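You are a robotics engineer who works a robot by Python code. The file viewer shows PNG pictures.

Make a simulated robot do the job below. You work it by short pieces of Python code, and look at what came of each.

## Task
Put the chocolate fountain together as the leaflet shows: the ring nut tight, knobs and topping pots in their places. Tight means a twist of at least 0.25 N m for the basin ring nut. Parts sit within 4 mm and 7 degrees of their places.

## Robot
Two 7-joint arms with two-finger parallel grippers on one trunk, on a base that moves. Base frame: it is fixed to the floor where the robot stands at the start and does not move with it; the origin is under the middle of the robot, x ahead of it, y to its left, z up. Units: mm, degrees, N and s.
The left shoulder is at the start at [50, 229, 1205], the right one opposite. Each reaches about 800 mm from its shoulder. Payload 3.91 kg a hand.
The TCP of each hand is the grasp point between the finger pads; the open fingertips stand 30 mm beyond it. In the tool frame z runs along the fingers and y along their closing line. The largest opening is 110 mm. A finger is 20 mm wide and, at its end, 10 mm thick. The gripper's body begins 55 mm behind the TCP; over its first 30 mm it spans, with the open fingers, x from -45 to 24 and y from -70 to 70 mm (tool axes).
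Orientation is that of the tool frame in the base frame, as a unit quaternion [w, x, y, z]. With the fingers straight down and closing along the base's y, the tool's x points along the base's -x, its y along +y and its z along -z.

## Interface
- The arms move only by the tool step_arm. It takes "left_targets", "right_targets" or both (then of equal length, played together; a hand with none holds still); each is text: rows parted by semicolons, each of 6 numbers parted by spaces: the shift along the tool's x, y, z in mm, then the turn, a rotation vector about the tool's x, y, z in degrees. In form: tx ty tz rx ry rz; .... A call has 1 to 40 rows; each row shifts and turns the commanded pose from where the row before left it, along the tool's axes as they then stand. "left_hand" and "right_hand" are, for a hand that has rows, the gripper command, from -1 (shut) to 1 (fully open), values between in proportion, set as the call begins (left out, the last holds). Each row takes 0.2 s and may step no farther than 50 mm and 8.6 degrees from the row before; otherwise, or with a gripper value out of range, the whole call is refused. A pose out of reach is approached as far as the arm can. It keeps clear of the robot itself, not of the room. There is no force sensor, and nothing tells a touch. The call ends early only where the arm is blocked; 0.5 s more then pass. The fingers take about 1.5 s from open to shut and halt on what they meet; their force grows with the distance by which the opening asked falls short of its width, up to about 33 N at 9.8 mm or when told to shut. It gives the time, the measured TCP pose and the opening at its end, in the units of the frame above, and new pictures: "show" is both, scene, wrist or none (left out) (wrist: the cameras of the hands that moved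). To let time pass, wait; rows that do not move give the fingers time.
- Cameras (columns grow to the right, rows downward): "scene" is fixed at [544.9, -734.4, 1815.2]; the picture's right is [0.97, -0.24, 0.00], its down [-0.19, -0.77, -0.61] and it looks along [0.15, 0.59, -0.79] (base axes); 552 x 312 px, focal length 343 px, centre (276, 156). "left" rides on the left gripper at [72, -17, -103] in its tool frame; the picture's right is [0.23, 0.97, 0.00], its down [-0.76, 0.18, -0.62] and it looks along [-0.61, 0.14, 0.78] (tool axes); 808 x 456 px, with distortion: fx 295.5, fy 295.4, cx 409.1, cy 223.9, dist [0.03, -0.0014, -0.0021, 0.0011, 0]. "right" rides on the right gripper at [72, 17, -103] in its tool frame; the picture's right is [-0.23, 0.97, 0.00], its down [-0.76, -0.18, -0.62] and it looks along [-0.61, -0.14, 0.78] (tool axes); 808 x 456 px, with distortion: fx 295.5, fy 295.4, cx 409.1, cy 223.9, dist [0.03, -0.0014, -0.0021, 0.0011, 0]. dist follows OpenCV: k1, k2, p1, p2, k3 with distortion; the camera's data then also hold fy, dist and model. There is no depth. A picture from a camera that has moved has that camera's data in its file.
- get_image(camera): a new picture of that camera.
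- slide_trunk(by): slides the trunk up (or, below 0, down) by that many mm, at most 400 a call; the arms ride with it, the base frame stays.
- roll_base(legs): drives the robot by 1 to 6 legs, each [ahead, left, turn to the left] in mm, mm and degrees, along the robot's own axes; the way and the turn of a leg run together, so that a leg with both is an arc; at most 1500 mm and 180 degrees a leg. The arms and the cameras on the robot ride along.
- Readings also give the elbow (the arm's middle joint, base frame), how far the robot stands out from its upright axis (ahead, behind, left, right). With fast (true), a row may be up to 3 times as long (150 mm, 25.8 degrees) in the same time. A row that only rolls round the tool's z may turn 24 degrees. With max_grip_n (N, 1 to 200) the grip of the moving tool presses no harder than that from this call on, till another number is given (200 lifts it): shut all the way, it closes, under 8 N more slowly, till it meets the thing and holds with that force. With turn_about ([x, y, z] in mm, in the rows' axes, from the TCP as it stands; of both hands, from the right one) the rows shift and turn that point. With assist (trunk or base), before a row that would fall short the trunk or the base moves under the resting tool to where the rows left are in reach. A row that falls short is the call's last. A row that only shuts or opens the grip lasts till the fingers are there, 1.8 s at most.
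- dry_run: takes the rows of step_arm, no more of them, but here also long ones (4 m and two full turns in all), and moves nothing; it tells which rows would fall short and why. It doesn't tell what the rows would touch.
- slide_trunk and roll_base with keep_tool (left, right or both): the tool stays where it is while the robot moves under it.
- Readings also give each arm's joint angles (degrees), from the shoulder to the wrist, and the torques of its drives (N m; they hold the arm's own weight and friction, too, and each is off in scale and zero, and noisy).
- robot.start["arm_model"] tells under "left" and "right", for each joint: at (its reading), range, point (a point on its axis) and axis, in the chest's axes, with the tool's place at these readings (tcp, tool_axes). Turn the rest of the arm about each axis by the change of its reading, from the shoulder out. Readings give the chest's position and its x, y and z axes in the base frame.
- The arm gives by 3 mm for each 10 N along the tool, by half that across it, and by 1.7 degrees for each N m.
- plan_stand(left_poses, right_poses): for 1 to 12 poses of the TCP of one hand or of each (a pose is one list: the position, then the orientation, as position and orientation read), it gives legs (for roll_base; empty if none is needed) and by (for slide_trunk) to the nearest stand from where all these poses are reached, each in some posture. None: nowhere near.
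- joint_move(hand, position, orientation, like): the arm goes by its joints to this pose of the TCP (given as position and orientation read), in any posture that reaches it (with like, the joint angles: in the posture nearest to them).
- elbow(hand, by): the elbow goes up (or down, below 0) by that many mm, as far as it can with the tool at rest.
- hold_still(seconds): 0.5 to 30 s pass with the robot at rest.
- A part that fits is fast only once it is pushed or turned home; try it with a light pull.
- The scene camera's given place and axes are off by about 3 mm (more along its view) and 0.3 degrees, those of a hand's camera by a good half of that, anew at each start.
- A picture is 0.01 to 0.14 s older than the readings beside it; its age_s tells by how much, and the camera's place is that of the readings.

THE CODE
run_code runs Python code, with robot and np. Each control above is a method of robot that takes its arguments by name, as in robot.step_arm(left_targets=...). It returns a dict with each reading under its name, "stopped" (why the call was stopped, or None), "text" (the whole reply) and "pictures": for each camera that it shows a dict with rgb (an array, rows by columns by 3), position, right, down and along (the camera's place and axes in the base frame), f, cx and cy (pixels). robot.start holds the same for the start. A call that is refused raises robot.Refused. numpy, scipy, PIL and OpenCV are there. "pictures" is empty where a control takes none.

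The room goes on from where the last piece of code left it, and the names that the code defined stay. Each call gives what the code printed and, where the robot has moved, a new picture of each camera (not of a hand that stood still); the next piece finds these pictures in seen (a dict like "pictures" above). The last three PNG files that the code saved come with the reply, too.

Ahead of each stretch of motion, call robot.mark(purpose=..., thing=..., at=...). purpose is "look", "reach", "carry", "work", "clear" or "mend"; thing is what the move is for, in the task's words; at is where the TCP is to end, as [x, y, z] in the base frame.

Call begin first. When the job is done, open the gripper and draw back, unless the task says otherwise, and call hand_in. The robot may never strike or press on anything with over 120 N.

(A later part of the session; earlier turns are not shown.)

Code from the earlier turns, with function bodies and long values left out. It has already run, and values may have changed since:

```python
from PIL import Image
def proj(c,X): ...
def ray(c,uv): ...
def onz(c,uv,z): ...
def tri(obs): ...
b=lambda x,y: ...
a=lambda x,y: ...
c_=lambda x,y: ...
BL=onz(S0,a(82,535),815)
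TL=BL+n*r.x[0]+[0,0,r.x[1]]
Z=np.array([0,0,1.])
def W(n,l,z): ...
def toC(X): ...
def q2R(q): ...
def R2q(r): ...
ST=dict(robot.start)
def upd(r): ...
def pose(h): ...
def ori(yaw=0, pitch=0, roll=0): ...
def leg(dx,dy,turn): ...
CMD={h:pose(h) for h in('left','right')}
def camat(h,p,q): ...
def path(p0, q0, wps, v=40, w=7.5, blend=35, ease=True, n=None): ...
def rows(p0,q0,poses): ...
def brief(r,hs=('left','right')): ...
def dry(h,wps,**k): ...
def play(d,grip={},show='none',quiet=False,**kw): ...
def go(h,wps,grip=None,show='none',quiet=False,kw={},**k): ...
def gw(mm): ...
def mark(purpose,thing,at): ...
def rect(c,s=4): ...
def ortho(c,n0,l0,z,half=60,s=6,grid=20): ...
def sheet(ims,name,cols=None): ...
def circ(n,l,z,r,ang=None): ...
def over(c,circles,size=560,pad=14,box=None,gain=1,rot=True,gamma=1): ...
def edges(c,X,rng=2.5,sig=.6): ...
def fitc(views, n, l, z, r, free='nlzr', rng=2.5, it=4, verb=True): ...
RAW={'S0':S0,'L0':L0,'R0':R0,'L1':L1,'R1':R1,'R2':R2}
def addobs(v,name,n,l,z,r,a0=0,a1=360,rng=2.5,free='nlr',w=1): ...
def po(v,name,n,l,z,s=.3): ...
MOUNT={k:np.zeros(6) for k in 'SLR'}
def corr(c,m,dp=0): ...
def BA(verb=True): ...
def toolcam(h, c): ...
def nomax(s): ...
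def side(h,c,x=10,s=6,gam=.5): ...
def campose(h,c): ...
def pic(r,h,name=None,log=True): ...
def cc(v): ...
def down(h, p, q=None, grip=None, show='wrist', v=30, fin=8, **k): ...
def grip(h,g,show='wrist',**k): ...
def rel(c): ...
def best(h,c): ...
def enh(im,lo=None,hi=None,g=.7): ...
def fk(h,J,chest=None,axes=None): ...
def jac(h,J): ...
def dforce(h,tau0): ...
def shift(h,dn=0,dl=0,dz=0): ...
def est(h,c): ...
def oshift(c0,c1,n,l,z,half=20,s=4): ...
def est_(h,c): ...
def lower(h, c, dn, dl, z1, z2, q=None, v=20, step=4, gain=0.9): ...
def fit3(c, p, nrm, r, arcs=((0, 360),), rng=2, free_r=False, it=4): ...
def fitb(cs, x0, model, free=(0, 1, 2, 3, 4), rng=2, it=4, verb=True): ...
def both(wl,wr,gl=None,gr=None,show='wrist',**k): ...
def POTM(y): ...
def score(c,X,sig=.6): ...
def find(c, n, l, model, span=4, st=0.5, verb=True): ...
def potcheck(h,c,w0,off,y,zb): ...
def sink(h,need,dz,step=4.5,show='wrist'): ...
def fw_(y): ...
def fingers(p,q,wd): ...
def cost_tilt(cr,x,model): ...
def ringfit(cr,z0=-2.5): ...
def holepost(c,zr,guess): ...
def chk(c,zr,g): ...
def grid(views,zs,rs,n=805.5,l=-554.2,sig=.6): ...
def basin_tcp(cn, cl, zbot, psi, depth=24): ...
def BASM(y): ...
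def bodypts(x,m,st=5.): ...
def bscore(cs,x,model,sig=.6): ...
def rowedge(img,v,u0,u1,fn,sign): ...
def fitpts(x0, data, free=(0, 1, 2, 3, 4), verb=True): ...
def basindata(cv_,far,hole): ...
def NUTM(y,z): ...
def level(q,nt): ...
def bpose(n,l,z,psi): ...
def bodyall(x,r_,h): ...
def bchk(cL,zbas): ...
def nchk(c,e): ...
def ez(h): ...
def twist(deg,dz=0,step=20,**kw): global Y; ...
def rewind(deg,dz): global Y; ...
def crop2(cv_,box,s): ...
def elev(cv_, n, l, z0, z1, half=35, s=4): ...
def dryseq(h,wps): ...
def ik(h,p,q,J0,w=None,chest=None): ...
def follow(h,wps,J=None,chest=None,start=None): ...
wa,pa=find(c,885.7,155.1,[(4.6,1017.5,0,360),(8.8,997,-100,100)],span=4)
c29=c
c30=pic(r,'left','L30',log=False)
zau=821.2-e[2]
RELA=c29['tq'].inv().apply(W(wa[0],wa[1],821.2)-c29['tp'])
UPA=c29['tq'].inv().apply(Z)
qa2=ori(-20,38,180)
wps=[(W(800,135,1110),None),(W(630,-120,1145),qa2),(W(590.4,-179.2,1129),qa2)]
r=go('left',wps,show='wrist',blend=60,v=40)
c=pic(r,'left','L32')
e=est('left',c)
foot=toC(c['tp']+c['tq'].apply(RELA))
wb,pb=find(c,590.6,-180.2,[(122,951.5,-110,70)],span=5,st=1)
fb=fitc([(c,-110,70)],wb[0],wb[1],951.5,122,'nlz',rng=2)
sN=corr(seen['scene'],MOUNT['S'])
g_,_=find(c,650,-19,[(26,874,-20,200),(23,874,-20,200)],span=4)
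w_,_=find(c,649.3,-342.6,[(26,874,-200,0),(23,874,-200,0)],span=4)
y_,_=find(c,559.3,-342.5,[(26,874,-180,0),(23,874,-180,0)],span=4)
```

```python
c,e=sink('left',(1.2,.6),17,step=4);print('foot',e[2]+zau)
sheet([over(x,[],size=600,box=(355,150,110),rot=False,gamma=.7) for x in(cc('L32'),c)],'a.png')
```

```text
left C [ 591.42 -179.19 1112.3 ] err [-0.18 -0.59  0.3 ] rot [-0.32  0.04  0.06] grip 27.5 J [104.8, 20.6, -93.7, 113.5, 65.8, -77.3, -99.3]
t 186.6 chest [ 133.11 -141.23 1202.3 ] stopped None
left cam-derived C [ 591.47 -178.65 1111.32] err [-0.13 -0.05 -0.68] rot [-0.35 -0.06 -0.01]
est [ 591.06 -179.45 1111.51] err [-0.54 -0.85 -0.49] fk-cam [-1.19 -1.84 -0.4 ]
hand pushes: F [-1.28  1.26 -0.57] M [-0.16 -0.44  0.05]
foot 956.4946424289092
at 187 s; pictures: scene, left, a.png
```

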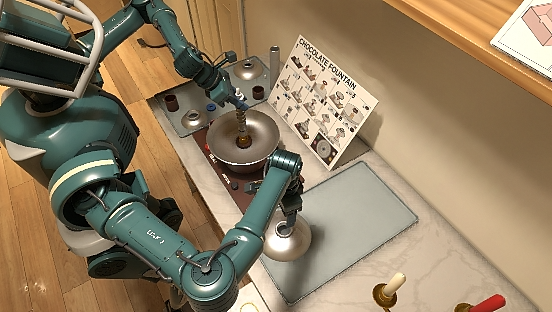

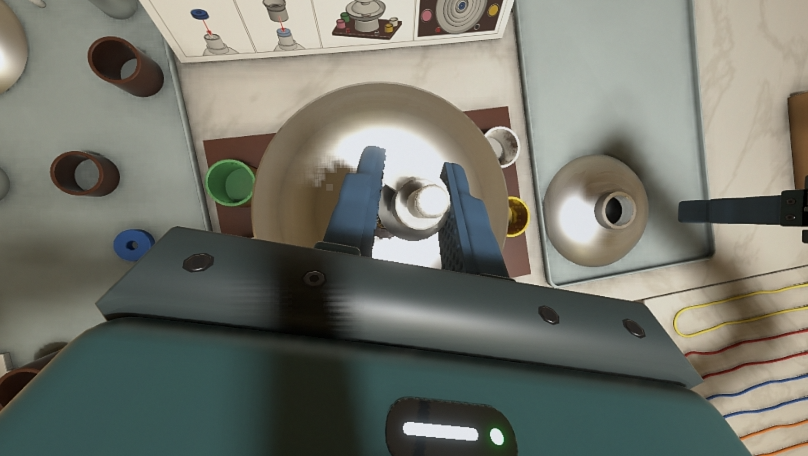

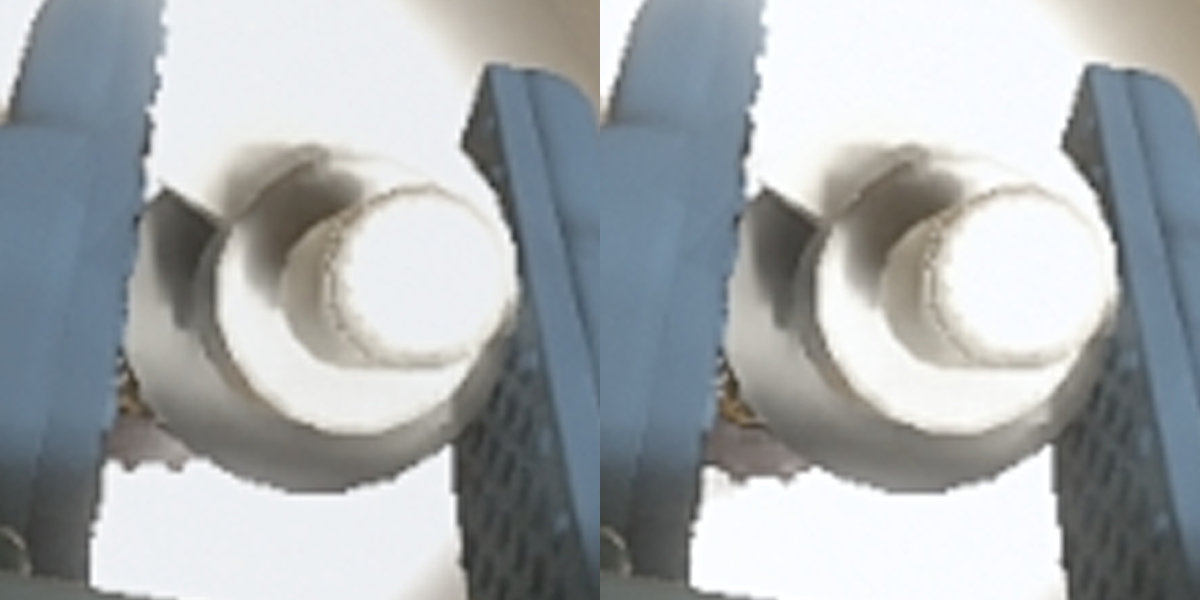

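```python
c,e=sink('left',(0,0),14.5,step=4);print('foot',e[2]+zau)
sheet([over(x,[],size=600,box=(355,150,110),rot=False,gamma=.7) for x in(cc('L32'),c)],'a.png')
```

```text
left C [ 591.94 -181.06 1097.8 ] err [ 0.34 -2.46  0.3 ] rot [-0.02 -0.18  0.07] grip 27.5 J [103.6, 20.2, -94.9, 113.6, 63.9, -77.0, -98.4]
t 187.9 chest [ 133.35 -139.94 1203.2 ] stopped None
left cam-derived C [ 592.85 -178.84 1098.75] err [ 1.25 -0.24  1.25] rot [-0.12 -0.19  0.13]
est [ 592.07 -179.84 1098.58] err [ 0.47 -1.24  1.08] fk-cam [-1.44 -0.78  0.45]
hand pushes: F [-0.8  -1.48 -5.97] M [ 0.25 -0.41  0.25]
foot 943.5644249137183
at 188 s; pictures: scene, left, a.png
```

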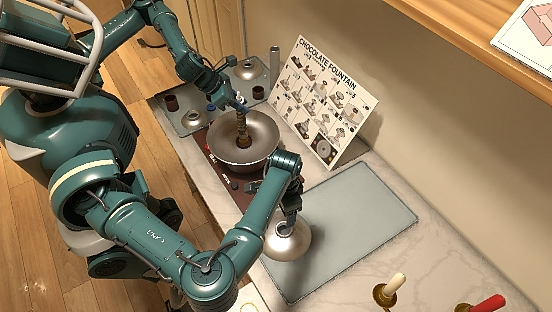

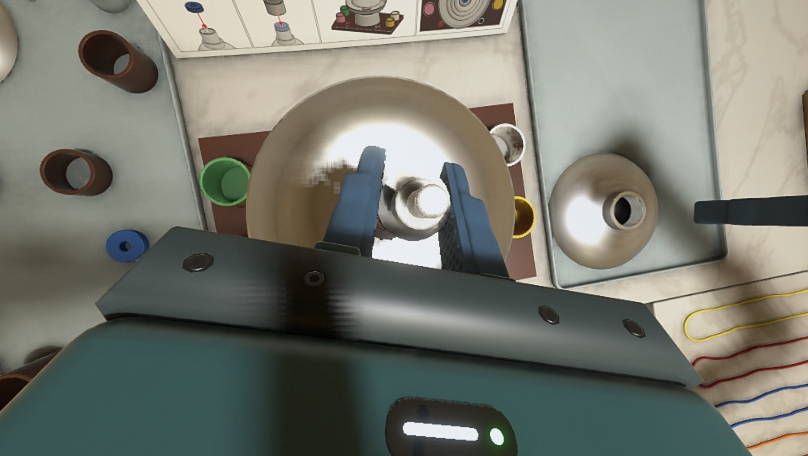

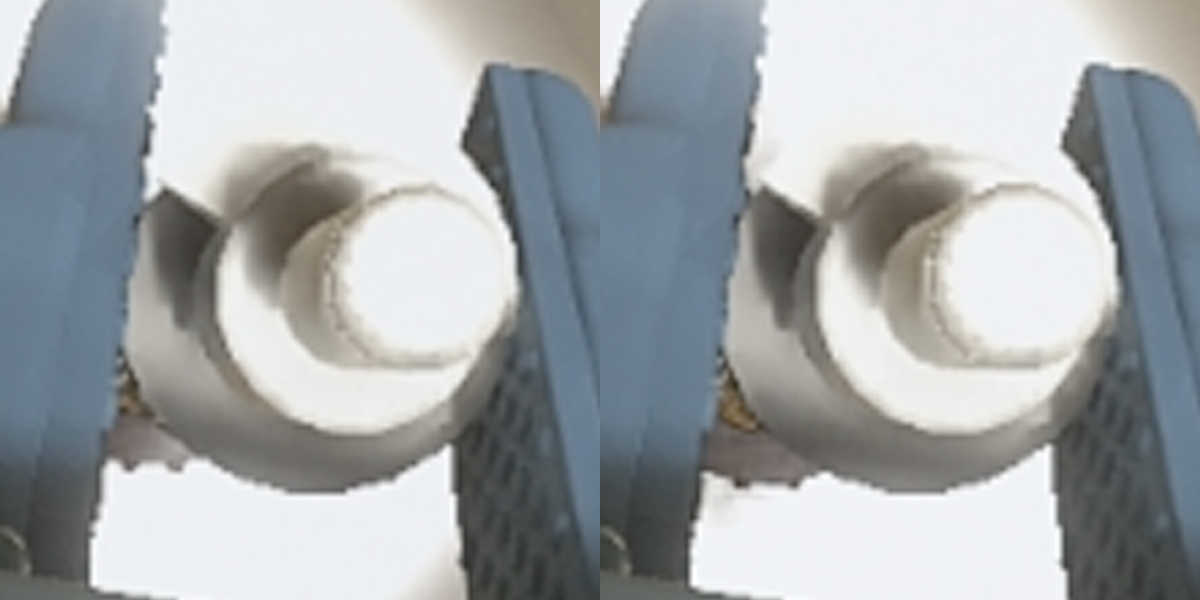

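```python
tau0=np.array(ST['left_joint torques'])
mark('work','auger',W(591,-180,1098))
r=play({'left':[(shift('left',dz=-3.5),CMD['left'][1])]},show='wrist');c=pic(r,'left',log=False);e=est('left',c);dforce('left',tau0);print('foot',e[2]+zau)
sheet([over(x,[],size=600,box=(355,150,110),rot=False,gamma=.7) for x in(cc('L32'),c)],'a.png')
```

```text
left C [ 591.62 -181.06 1097.8 ] err [ 0.02 -2.46  3.8 ] rot [-0.2  -0.38  0.03] grip 27.5 J [103.5, 20.1, -94.9, 113.6, 63.7, -77.0, -98.3]
t 188.3 chest [ 132.97 -139.81 1203.2 ] stopped None
left cam-derived C [ 590.47 -180.21 1099.53] err [-1.13 -1.61  5.53] rot [-0.07 -0.22  0.06]
est [ 591.02 -180.49 1098.78] err [-0.58 -1.89  4.78] fk-cam [ 0.49  0.01 -0.52]
hand pushes: F [ 0.11 -1.87 -6.94] M [ 0.24 -0.17  0.22]
foot 943.7623074309886
at 188 s; pictures: scene, a.png
```

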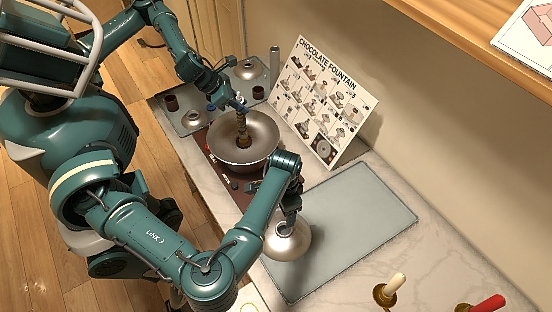

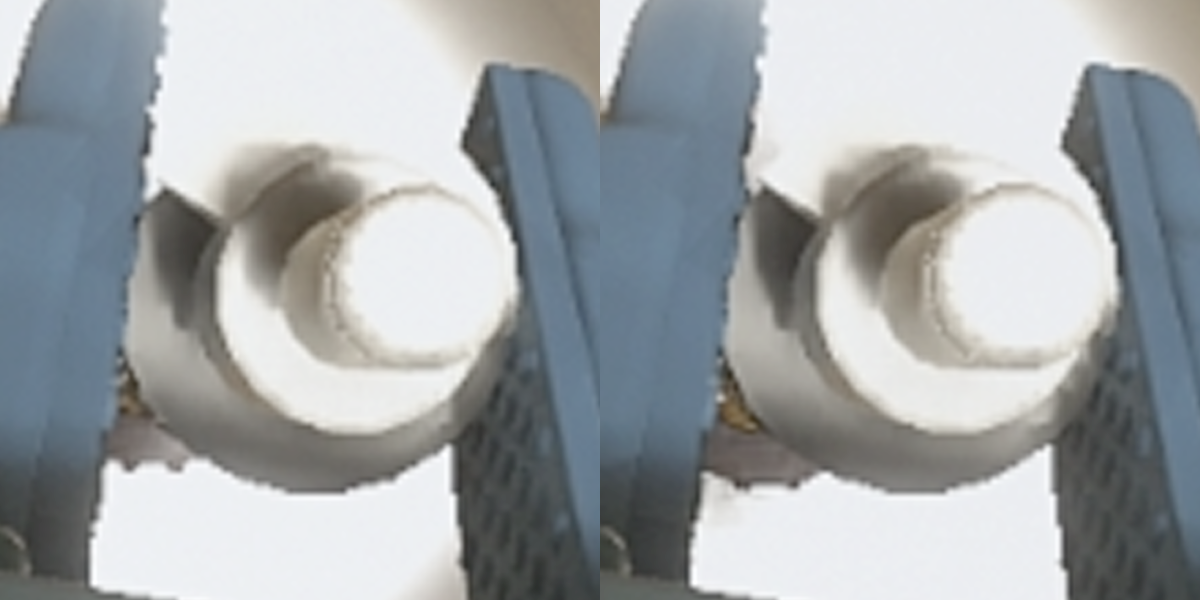

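```python
mark('clear','auger',W(545,-165,1165))
r=play({'left':[(shift('left',dz=4.5),CMD['left'][1])]},quiet=True)
r=grip('left',gw(58),quiet=True,max_grip_n=200);c33=pic(r,'left','L33',log=False)
wa2,pa=find(c33,591,-180.3,[(4.6,1140.5,0,360),(8.8,1120,-100,100)],span=4)
wb,pb=find(c33,591,-180.3,[(123.3,951.5,-110,70)],span=4,st=1)
qt=ori(5,38,180);gt=W(886,79,995);pret=gt-qt.apply([0,0,65])
wps=[(CMD['left'][0]-qa2.apply([0,0,75]),None),(W(620,-40,1150),ori(-10,38,180)),(pret,qt)]
dryseq('left',wps+[(gt,None),(gt+[0,0,30],None),(W(700,-40,1290),ori(-10,38,180)),(W(590,-180,1325),qa2),(W(590,-180,1095),qa2)])
over(c33,pa,size=700,pad=40,rot=False,gamma=.8).save('a.png')
```

```text
left cam-derived C [ 591.93 -179.59 1098.32] err [ 0.33 -0.99 -0.18] rot [-0.05  0.03  0.09]
  found [ 592.35 -180.26] score 4.1
  found [ 592.21 -181.41] score 5.4
8 every row is in reach
at 190 s; pictures: scene, left, a.png
```

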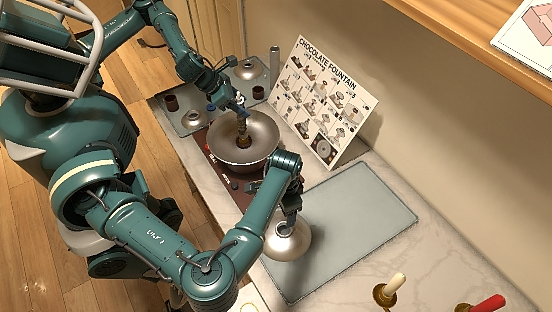

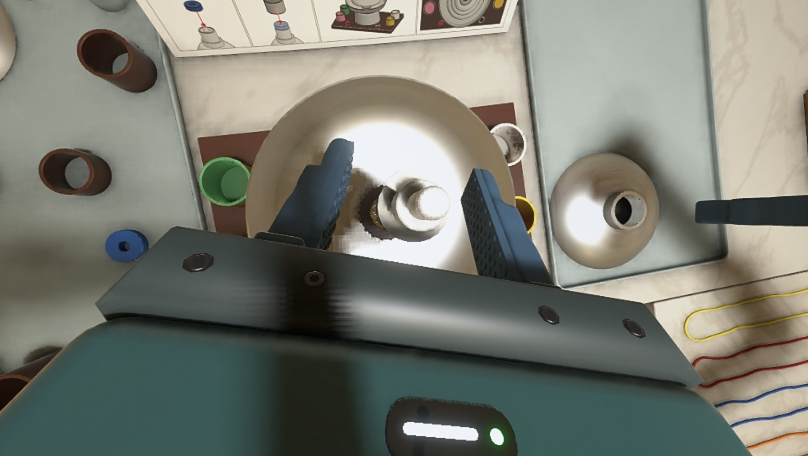

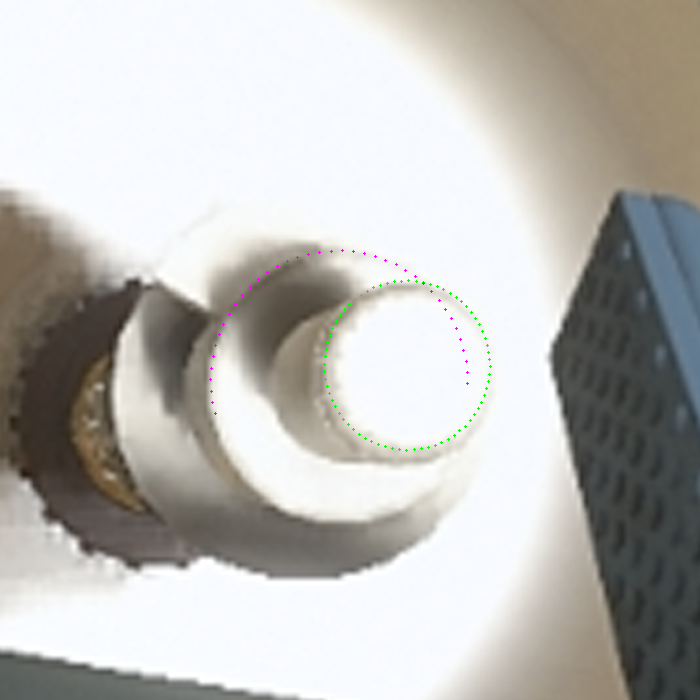

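```python
wps=[(CMD['left'][0]-qa2.apply([0,0,90])+[0,0,15],None),(W(640,-30,1175),ori(-10,38,180)),(pret,qt)]
mark('reach','tube',gt)
r=go('left',wps,show='wrist',v=45,blend=30);c=pic(r,'left','L34');e=est('left',c)
wt,pt=find(c,886,79,[(19.8,1020,0,360),(17,1020,0,360)],span=4)
edge=np.array([BL+t*(TL-BL) for t in np.linspace(0,1,40)])
sheet([over(c,pt+[edge],size=900,box=(330,0,400),rot=False)],'a.png')
```

```text
left C [ 846.52   77.68 1045.2 ] err [ 0.39  2.17 -1.02] rot [0.03 0.16 0.32] grip 57.7 J [92.1, 32.8, -95.4, 65.5, 65.5, -59.6, -130.7]
t 192.5 chest [ 133.37 -140.79 1202.1 ] stopped None
left cam-derived C [ 848.21   78.18 1045.77] err [ 2.07  2.67 -0.45] rot [0.11 0.01 0.44]
est [ 846.73   77.45 1045.31] err [ 0.59  1.93 -0.91] fk-cam [-2.76 -1.71 -0.83]
  found [887.49  81.32] score 5.1
at 193 s; pictures: scene, left, a.png
```

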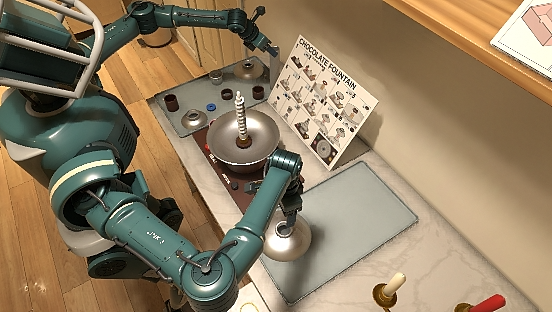

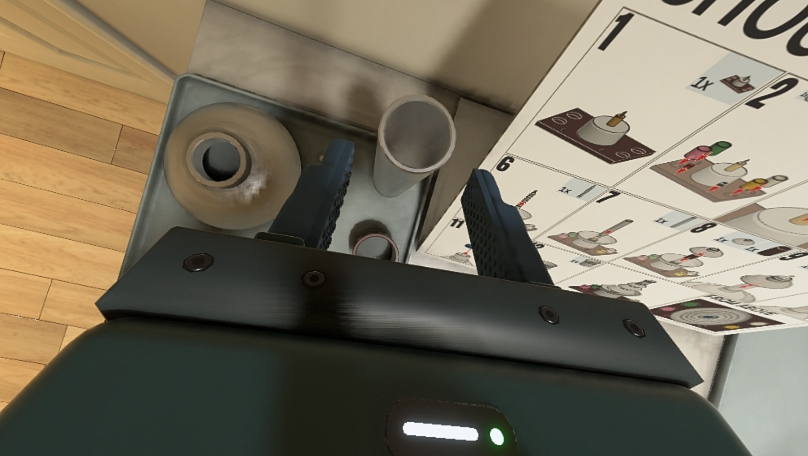

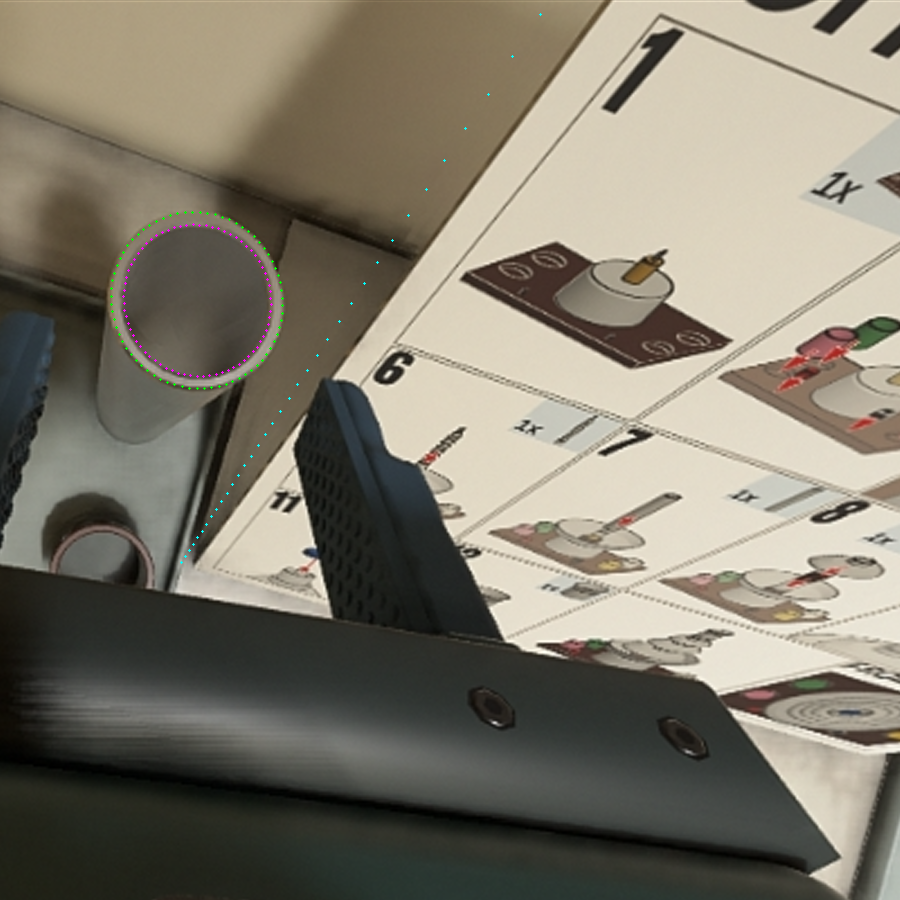

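```python
d=wt-toC(c['tp'])[:2]-[.6,-.7];p=shift('left',d[0],d[1]);p[2]=996
r=down('left',p,v=20);c35=pic(r,'left','L35');e=est('left',c35)
wt,pt=find(c35,886,80,[(19.8,1020,0,360),(17,1020,0,360)],span=4);print('offset',wt-toC(c35['tp'])[:2])
r=grip('left',-1,max_grip_n=200);c36=pic(r,'left','L36',log=False);e=est('left',c36);ztu=821.2-e[2]
mark('carry','tube',W(590,-180,1096))
r=down('left',shift('left',-8,3,40),v=20);c=pic(r,'left','L37',log=False);e=est('left',c)
sheet([over(c35,[(wt[0],wt[1],821.2,17),(wt[0],wt[1],1020,17)],size=600,box=(345,135,140),rot=False,gamma=.7)]+[over(x,[],size=600,box=(345,135,140),rot=False,gamma=.7) for x in(c36,c)],'a.png')
```

```text
left C [884.1   78.64 995.2 ] err [-0.71 -0.72 -0.8 ] rot [ 0.   -0.09  0.32] grip 57.7 J [85.9, 23.9, -94.1, 46.4, 67.4, -51.9, -139.6]
t 194.7 chest [ 133.37 -140.79 1202.1 ] stopped None
left cam-derived C [886.82  80.73 996.2 ] err [2.   1.38 0.2 ] rot [ 0.09 -0.11  0.39]
est [885.29  79.5  995.6 ] err [ 0.48  0.15 -0.4 ] fk-cam [-1.87 -1.6  -0.79]
  found [885.87  80.81] score 5.0
offset [-0.95  0.08]
left C [884.01  78.67 995.3 ] err [-0.81 -0.68 -0.7 ] rot [ 0.11 -0.11  0.36] grip 39.4 J [85.9, 24.0, -94.0, 46.4, 67.4, -51.9, -139.7]
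t 196.0 chest [ 133.28 -140.76 1202.1 ] stopped None
left cam-derived C [886.79  80.79 996.29] err [1.98 1.44 0.29] rot [ 0.12 -0.1   0.37]
est [885.27  79.87 995.81] err [ 0.45  0.51 -0.19] fk-cam [-1.79 -0.66 -0.43]
left C [ 874.3    84.57 1034.1 ] err [-2.51  2.22 -1.9 ] rot [0.12 0.   0.37] grip 39.4 J [91.4, 27.5, -97.4, 53.0, 70.4, -54.9, -137.8]
t 197.2 chest [ 134.01 -140.17 1203.1 ] stopped None
left cam-derived C [ 875.44   84.96 1035.09] err [-1.38  2.61 -0.91] rot [ 0.06 -0.04  0.34]
est [ 875.09   84.75 1034.83] err [-1.72  2.4  -1.17] fk-cam [ 0.11 -0.24  0.2 ]
at 197 s; pictures: scene, left, a.png
```

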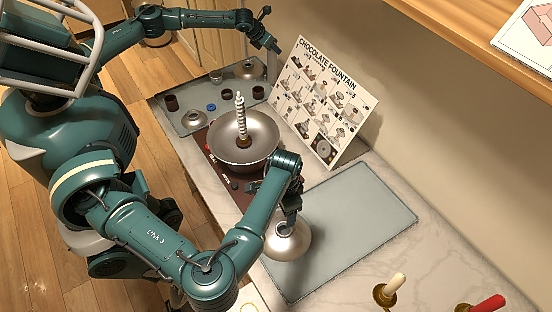

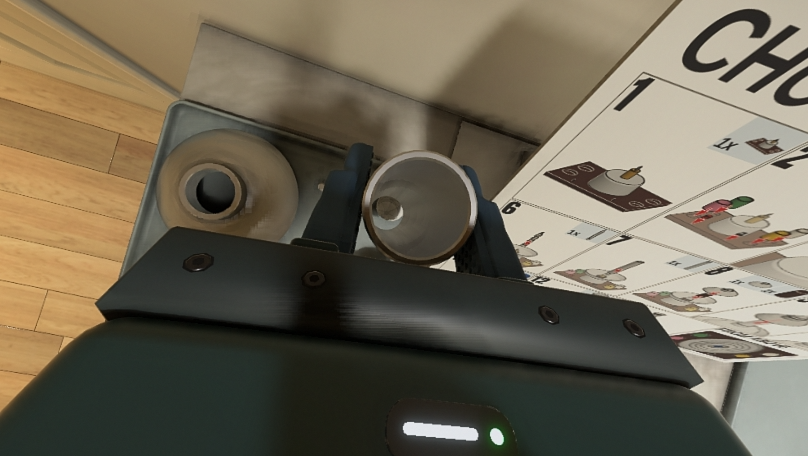

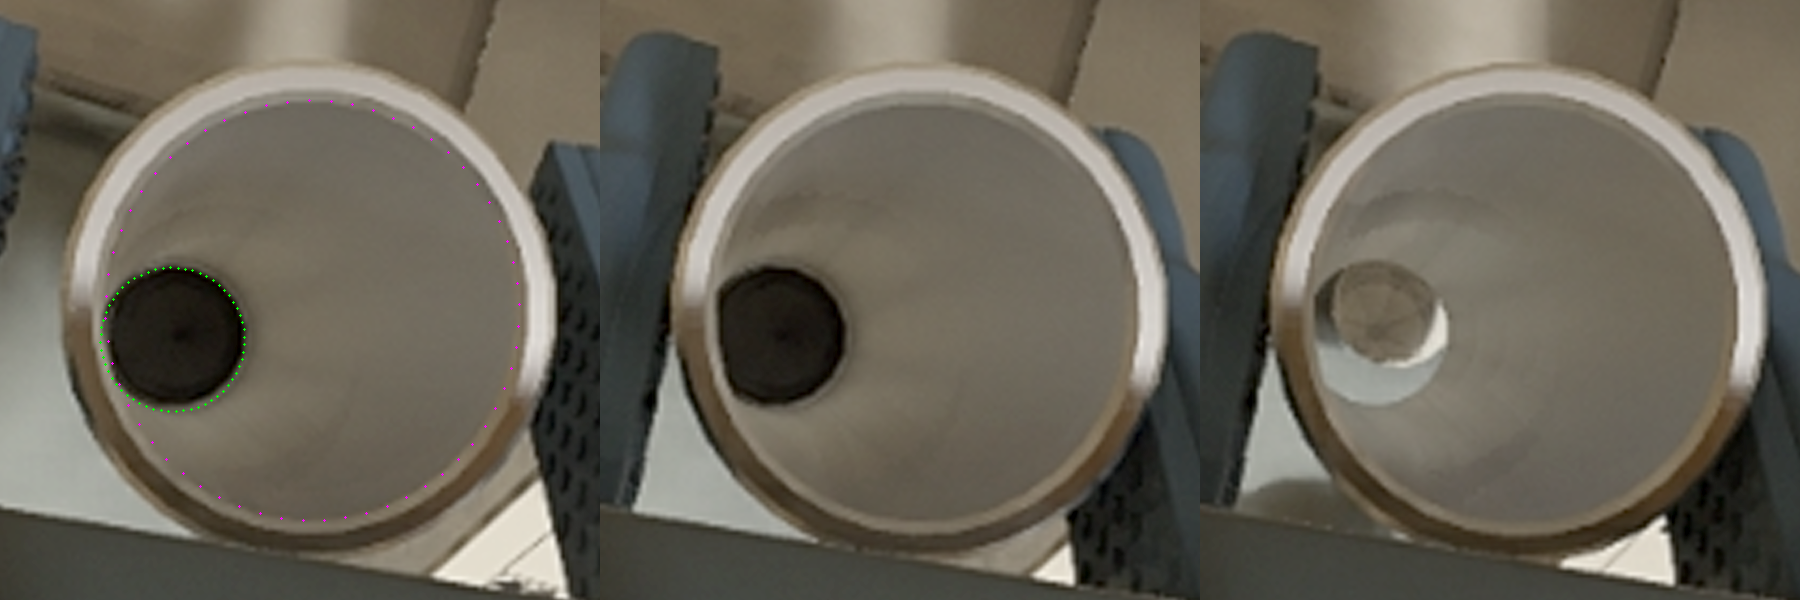

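```python
wps=[(shift('left',-4,2,70),None),(W(715,-40,1318),ori(-10,38,180)),(W(591.5,-180,1332),qa2)]
dryseq('left',wps)
r=go('left',wps,show='wrist',blend=60,v=40);c=pic(r,'left','L38');e=est('left',c);cr=rel(c)
TUBE=[(17,199,0,360),(19.8,199,0,360),(16.6,0,-200,20)]
xt,pt=fitb(cr,[0,0,ztu,0,0],TUBE,free=(0,1,3,4),rng=2.5)
print('foot',toC(c['tp'])+xt[:3])
sheet([over(cr,pt,size=900,box=(350,140,130),rot=False,gamma=.8),over(c,[(591,-180.3,1140.5,4.6),(591,-180.3,1113,14.3)],size=900,box=(362,188,50),rot=False,gamma=.8)],'a.png')
```

```text
3 every row is in reach
left C [ 590.48 -181.3  1332.  ] err [-1.02 -1.3   0.  ] rot [ 0.02 -0.19  0.32] grip 39.4 J [124.7, 15.7, -78.7, 89.8, 90.7, -90.8, -119.4]
t 200.6 chest [ 134.11 -139.88 1200.3 ] stopped None
left cam-derived C [ 592.3  -179.32 1332.58] err [0.8  0.68 0.58] rot [ 0.08 -0.12  0.24]
est [ 591.26 -180.41 1332.21] err [-0.24 -0.41  0.21] fk-cam [-1.32 -1.3  -0.54]
  body [   0.64   -1.   -174.61   -0.32    0.21] res 0.37 186
foot [ 592.94 -180.32 1157.97]
at 201 s; pictures: scene, left, a.png
```

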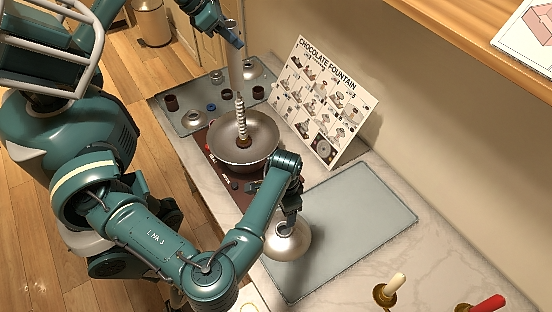

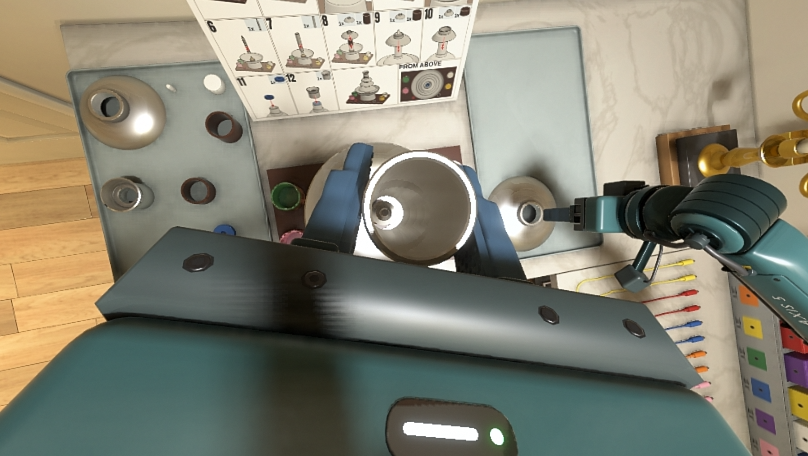

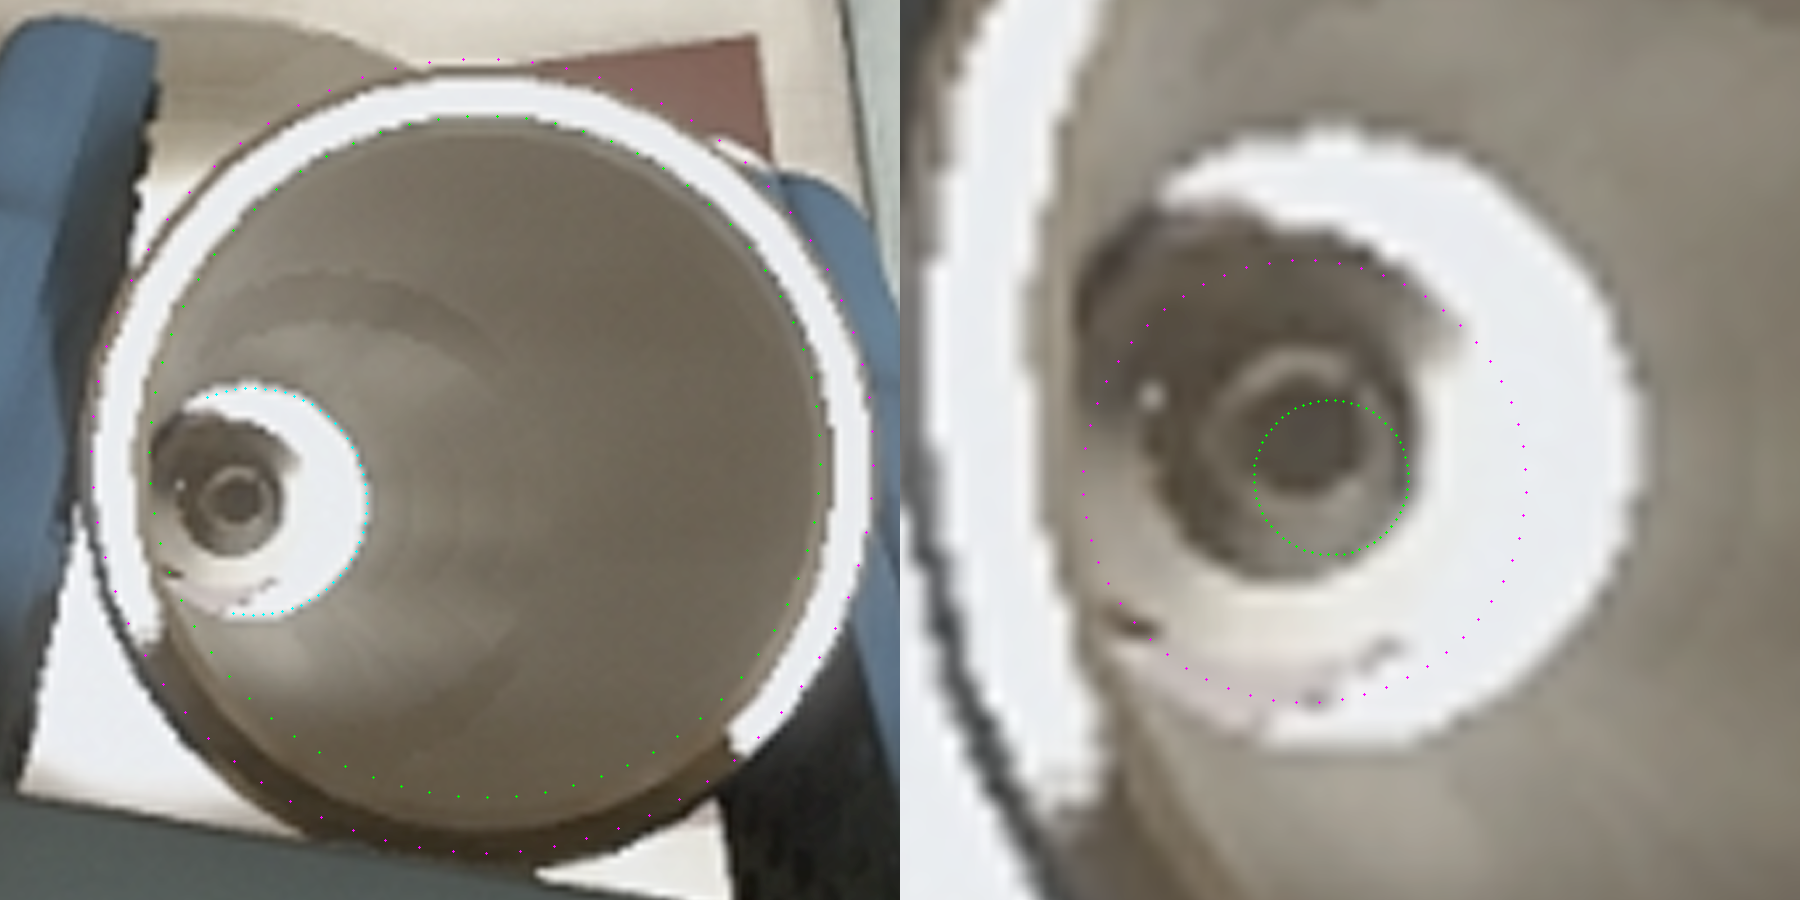

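```python
ap=toC(onz(c,(384.3,212.3),1140.5));fo=fitc([(c,-200,20)],592.9,-180.3,c['tp'][2]+ztu,16.8,'nlr',rng=1.5)
print('auger',ap,'need',ap[:2]-fo[:2])
need=ap[:2]-np.array(fo[:2])
p0,q=CMD['left'];tau0=np.array(ST['left_joint torques'])
r=play({'left':[(p0+W(need[0],need[1],-z),q) for z in(8,22,34,42,48,54)]},show='wrist');c=pic(r,'left','L39',log=False);e=est('left',c);dforce('left',tau0);print('foot',e[2]+ztu)
sheet([over(x,[],size=800,box=(350,140,130),rot=False,gamma=.8) for x in (cc('L38'),c)],'a.png')
```

```text
fit n 593.0 l -179.6 z 1158.0 r 17.21 res [(55, 0.11)]
auger [ 593.64 -178.99 1140.5 ] need [0.6  0.59]
left C [ 594.18 -179.19 1276.3 ] err [ 2.08  0.22 -1.7 ] rot [-0.09 -0.15  0.28] grip 39.4 J [120.3, 18.2, -82.1, 98.2, 86.5, -86.5, -114.1]
t 202.3 chest [ 134.02 -139.85 1200.8 ] stopped None
left cam-derived C [ 595.49 -179.39 1277.32] err [ 3.4   0.01 -0.68] rot [-0.03 -0.09  0.31]
est [ 594.39 -179.39 1276.78] err [ 2.3   0.01 -1.22] fk-cam [-1.99 -0.2  -0.6 ]
hand pushes: F [-0.55 -3.28  3.82] M [0.93 0.4  0.52]
foot 1102.1655546752813
at 202 s; pictures: scene, left, a.png
```

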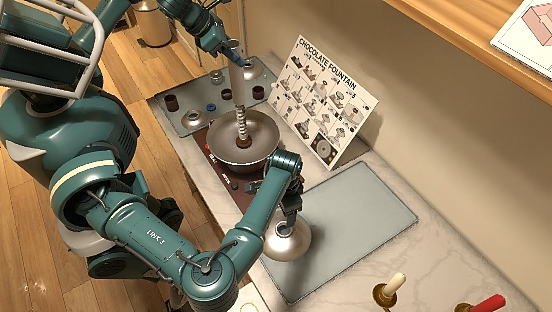

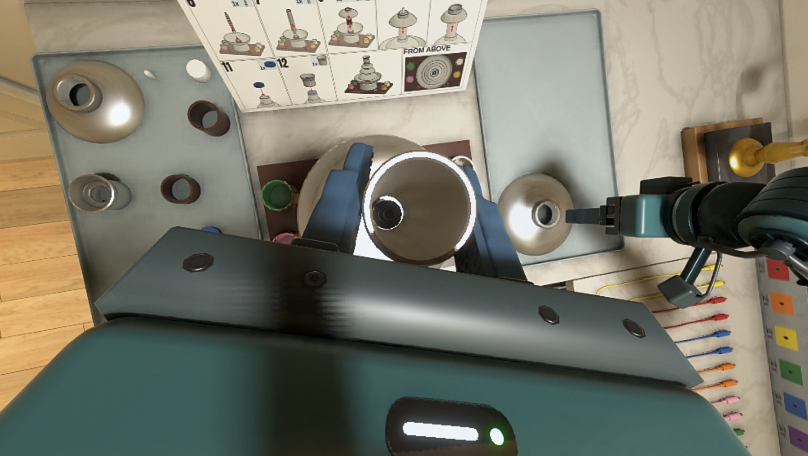

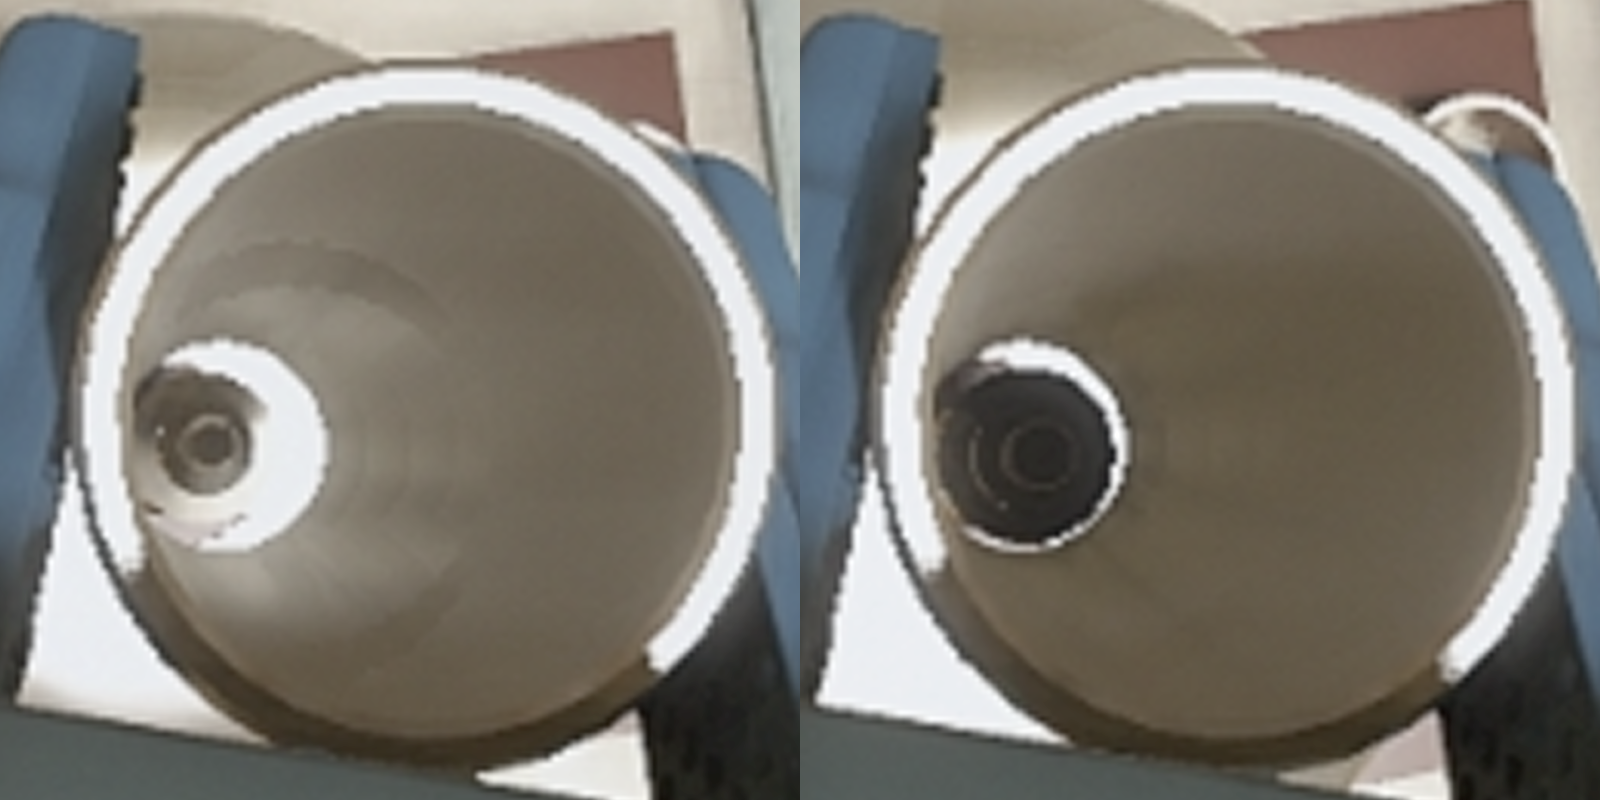

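```python
import inspect
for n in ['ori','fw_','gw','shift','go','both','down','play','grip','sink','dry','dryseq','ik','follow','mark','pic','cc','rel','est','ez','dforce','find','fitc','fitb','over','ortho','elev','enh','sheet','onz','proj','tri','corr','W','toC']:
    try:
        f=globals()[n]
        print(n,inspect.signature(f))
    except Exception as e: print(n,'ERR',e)
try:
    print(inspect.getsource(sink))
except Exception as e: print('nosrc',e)
print({h:(toC(CMD[h][0]).round(1)) for h in CMD})
print(type(ST), list(ST.keys()) if isinstance(ST,dict) else ST)
print(ztu)
print(seen.keys())
```

```text
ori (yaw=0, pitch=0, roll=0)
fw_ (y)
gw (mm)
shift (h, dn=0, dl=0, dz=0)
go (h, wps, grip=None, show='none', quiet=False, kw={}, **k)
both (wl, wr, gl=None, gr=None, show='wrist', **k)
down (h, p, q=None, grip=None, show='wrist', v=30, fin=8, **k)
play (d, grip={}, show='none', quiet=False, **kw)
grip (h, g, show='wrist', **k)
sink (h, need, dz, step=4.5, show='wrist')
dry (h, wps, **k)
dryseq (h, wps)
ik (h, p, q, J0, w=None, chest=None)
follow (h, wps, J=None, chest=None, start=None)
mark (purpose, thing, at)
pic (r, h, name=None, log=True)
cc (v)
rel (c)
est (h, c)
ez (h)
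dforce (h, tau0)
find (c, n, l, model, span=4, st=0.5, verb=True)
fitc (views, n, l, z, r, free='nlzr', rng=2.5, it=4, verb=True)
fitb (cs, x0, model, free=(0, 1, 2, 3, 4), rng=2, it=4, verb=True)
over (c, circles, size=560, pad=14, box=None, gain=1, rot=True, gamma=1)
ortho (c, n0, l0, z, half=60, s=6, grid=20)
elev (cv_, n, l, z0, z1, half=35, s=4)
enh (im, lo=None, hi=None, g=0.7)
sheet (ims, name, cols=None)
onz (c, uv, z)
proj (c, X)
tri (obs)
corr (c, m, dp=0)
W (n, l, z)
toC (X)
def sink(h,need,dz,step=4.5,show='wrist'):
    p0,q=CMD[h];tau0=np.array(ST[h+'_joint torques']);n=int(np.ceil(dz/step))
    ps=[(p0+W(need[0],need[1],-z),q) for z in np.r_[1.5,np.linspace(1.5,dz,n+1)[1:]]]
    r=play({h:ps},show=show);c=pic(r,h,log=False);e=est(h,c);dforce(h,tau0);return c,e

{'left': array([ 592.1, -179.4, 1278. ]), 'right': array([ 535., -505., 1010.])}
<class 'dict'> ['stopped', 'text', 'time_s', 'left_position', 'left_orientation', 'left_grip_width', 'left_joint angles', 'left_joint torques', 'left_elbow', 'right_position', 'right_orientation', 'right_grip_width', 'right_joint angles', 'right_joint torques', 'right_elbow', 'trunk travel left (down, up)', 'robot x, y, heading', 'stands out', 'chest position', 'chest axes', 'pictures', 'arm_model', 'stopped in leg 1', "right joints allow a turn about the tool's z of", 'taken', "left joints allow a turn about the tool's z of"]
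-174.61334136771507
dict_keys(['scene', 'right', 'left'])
at 202 s; pictures: none, as the robot has not moved
```

```python
Image.fromarray(seen['left']['rgb']).save('a.png');Image.fromarray(seen['scene']['rgb']).resize((1104,624),Image.BICUBIC).save('b.png')
Image.fromarray(seen['right']['rgb']).save('c.png')
print(ST['left_joint angles'],ST['left_joint torques'],ST['left_grip_width'],toC(pose('left')[0]))
print([k for k in RAW])
```

```text
[120.3, 18.2, -82.1, 98.2, 86.5, -86.5, -114.1] [13.43, 1.42, 7.08, -4.12, -0.53, 0.28, -0.11] 39.4 [ 594.18 -179.19 1276.3 ]
['S0', 'L0', 'R0', 'L1', 'R1', 'R2', 'R3', 'R4', 'R5', 'R6', 'R7', 'R8', 'R9', 'L2', 'R10', 'L3', 'L4', 'L5', 'L6', 'L7', 'L8', 'L9', 'L10', 'L11', 'L12', 'L13', 'L14', 'L15', 'L16', 'L17', 'L18', 'R11', 'L19', 'R12', 'R13', 'R14', 'L20', 'L21', 'L22', 'L23', 'R15', 'L24', 'R16', 'R17', 'R18', 'R19', 'R20', 'L25', 'L26', 'L27', 'L28', 'L29', 'L30', 'L31', 'L32', 'L33', 'L34', 'L35', 'L36', 'L37', 'L38', 'L39']
at 202 s; pictures: a.png, b.png, c.png
```

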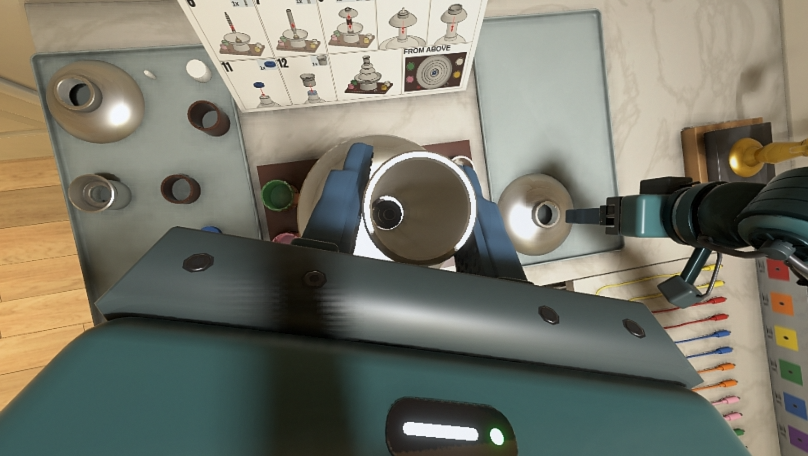

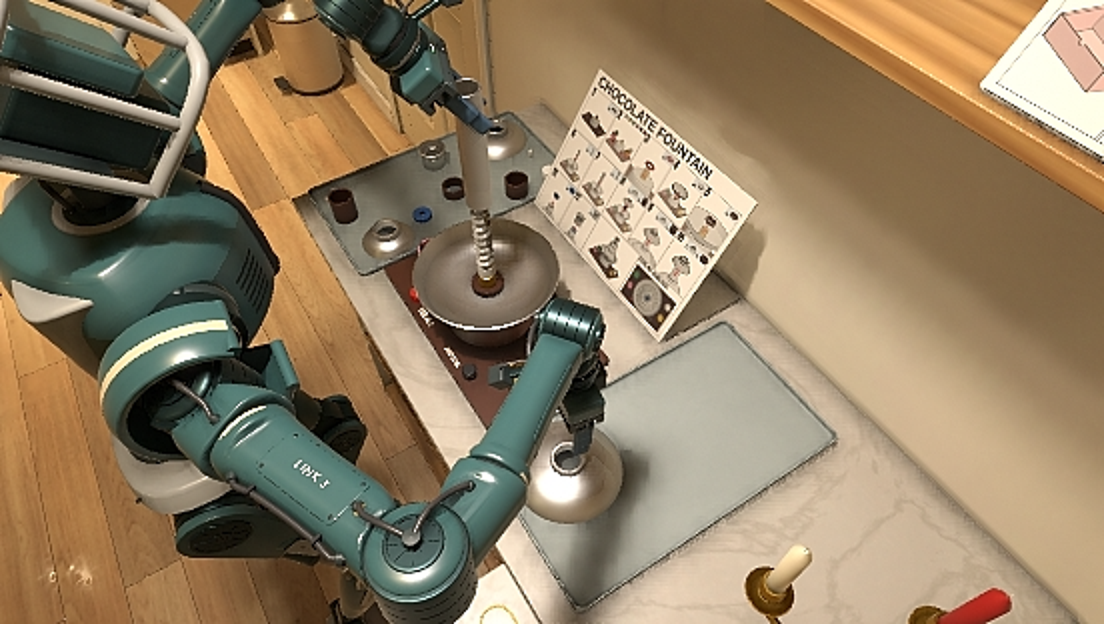

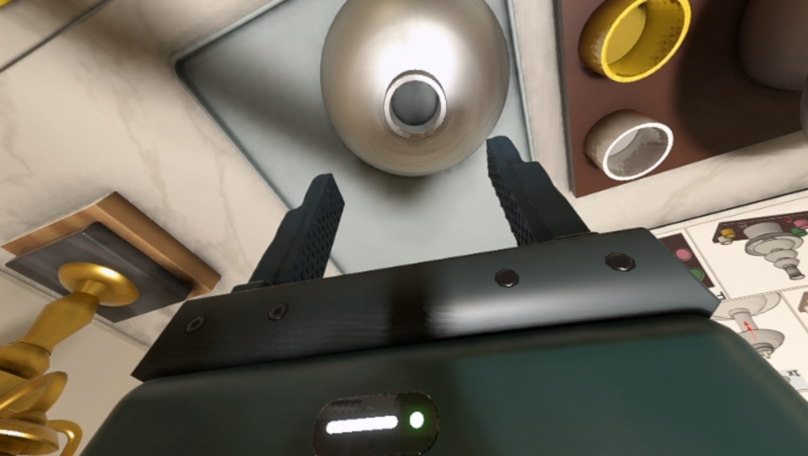

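```python
mark('carry','tube',W(590.6,-179.4,1097))
tauT=np.array(ST['left_joint torques'])
p0,q0=CMD['left']
r=go('left',[(W(590.6,-179.4,1250),qa2),(W(590.6,-179.4,1127),qa2)],show='both',v=20)
c=pic(r,'left','L40',log=False);e=est('left',c);dforce('left',tauT)
sc=corr(r['pictures']['scene'],MOUNT['S'])
print('foot z',e[2]+ztu)
cr_=rel(c)
x,pts=fitb(cr_,xt,TUBE[:2],free=(0,1))
ims=[over(cr_,pts,box=(330,120,180),rot=False),over(c,[],box=(355,180,70),rot=False,gamma=.6),elev(sc,591,-180,900,1040,half=60,s=4)]
sheet(ims,'a.png')
```

```text
left C [ 591.28 -181.15 1128.2 ] err [ 0.68 -1.75  1.2 ] rot [-0.09 -0.15  0.28] grip 39.4 J [107.5, 20.0, -93.3, 112.7, 68.7, -77.7, -99.8]
t 204.5 chest [ 134.4  -139.67 1201.2 ] stopped None
left cam-derived C [ 590.97 -180.5  1127.95] err [ 0.37 -1.1   0.95] rot [-0.11 -0.15  0.32]
est [ 590.77 -180.89 1127.49] err [ 0.17 -1.49  0.49] fk-cam [-0.9  -0.5  -1.63]
hand pushes: F [-5.58  3.46 -2.42] M [-0.77 -1.11 -0.05]
foot z 952.8736166301314
  body [  -0.16   -0.74 -174.61   -0.32    0.21] res 0.26 157
at 205 s; pictures: scene, left, a.png
```

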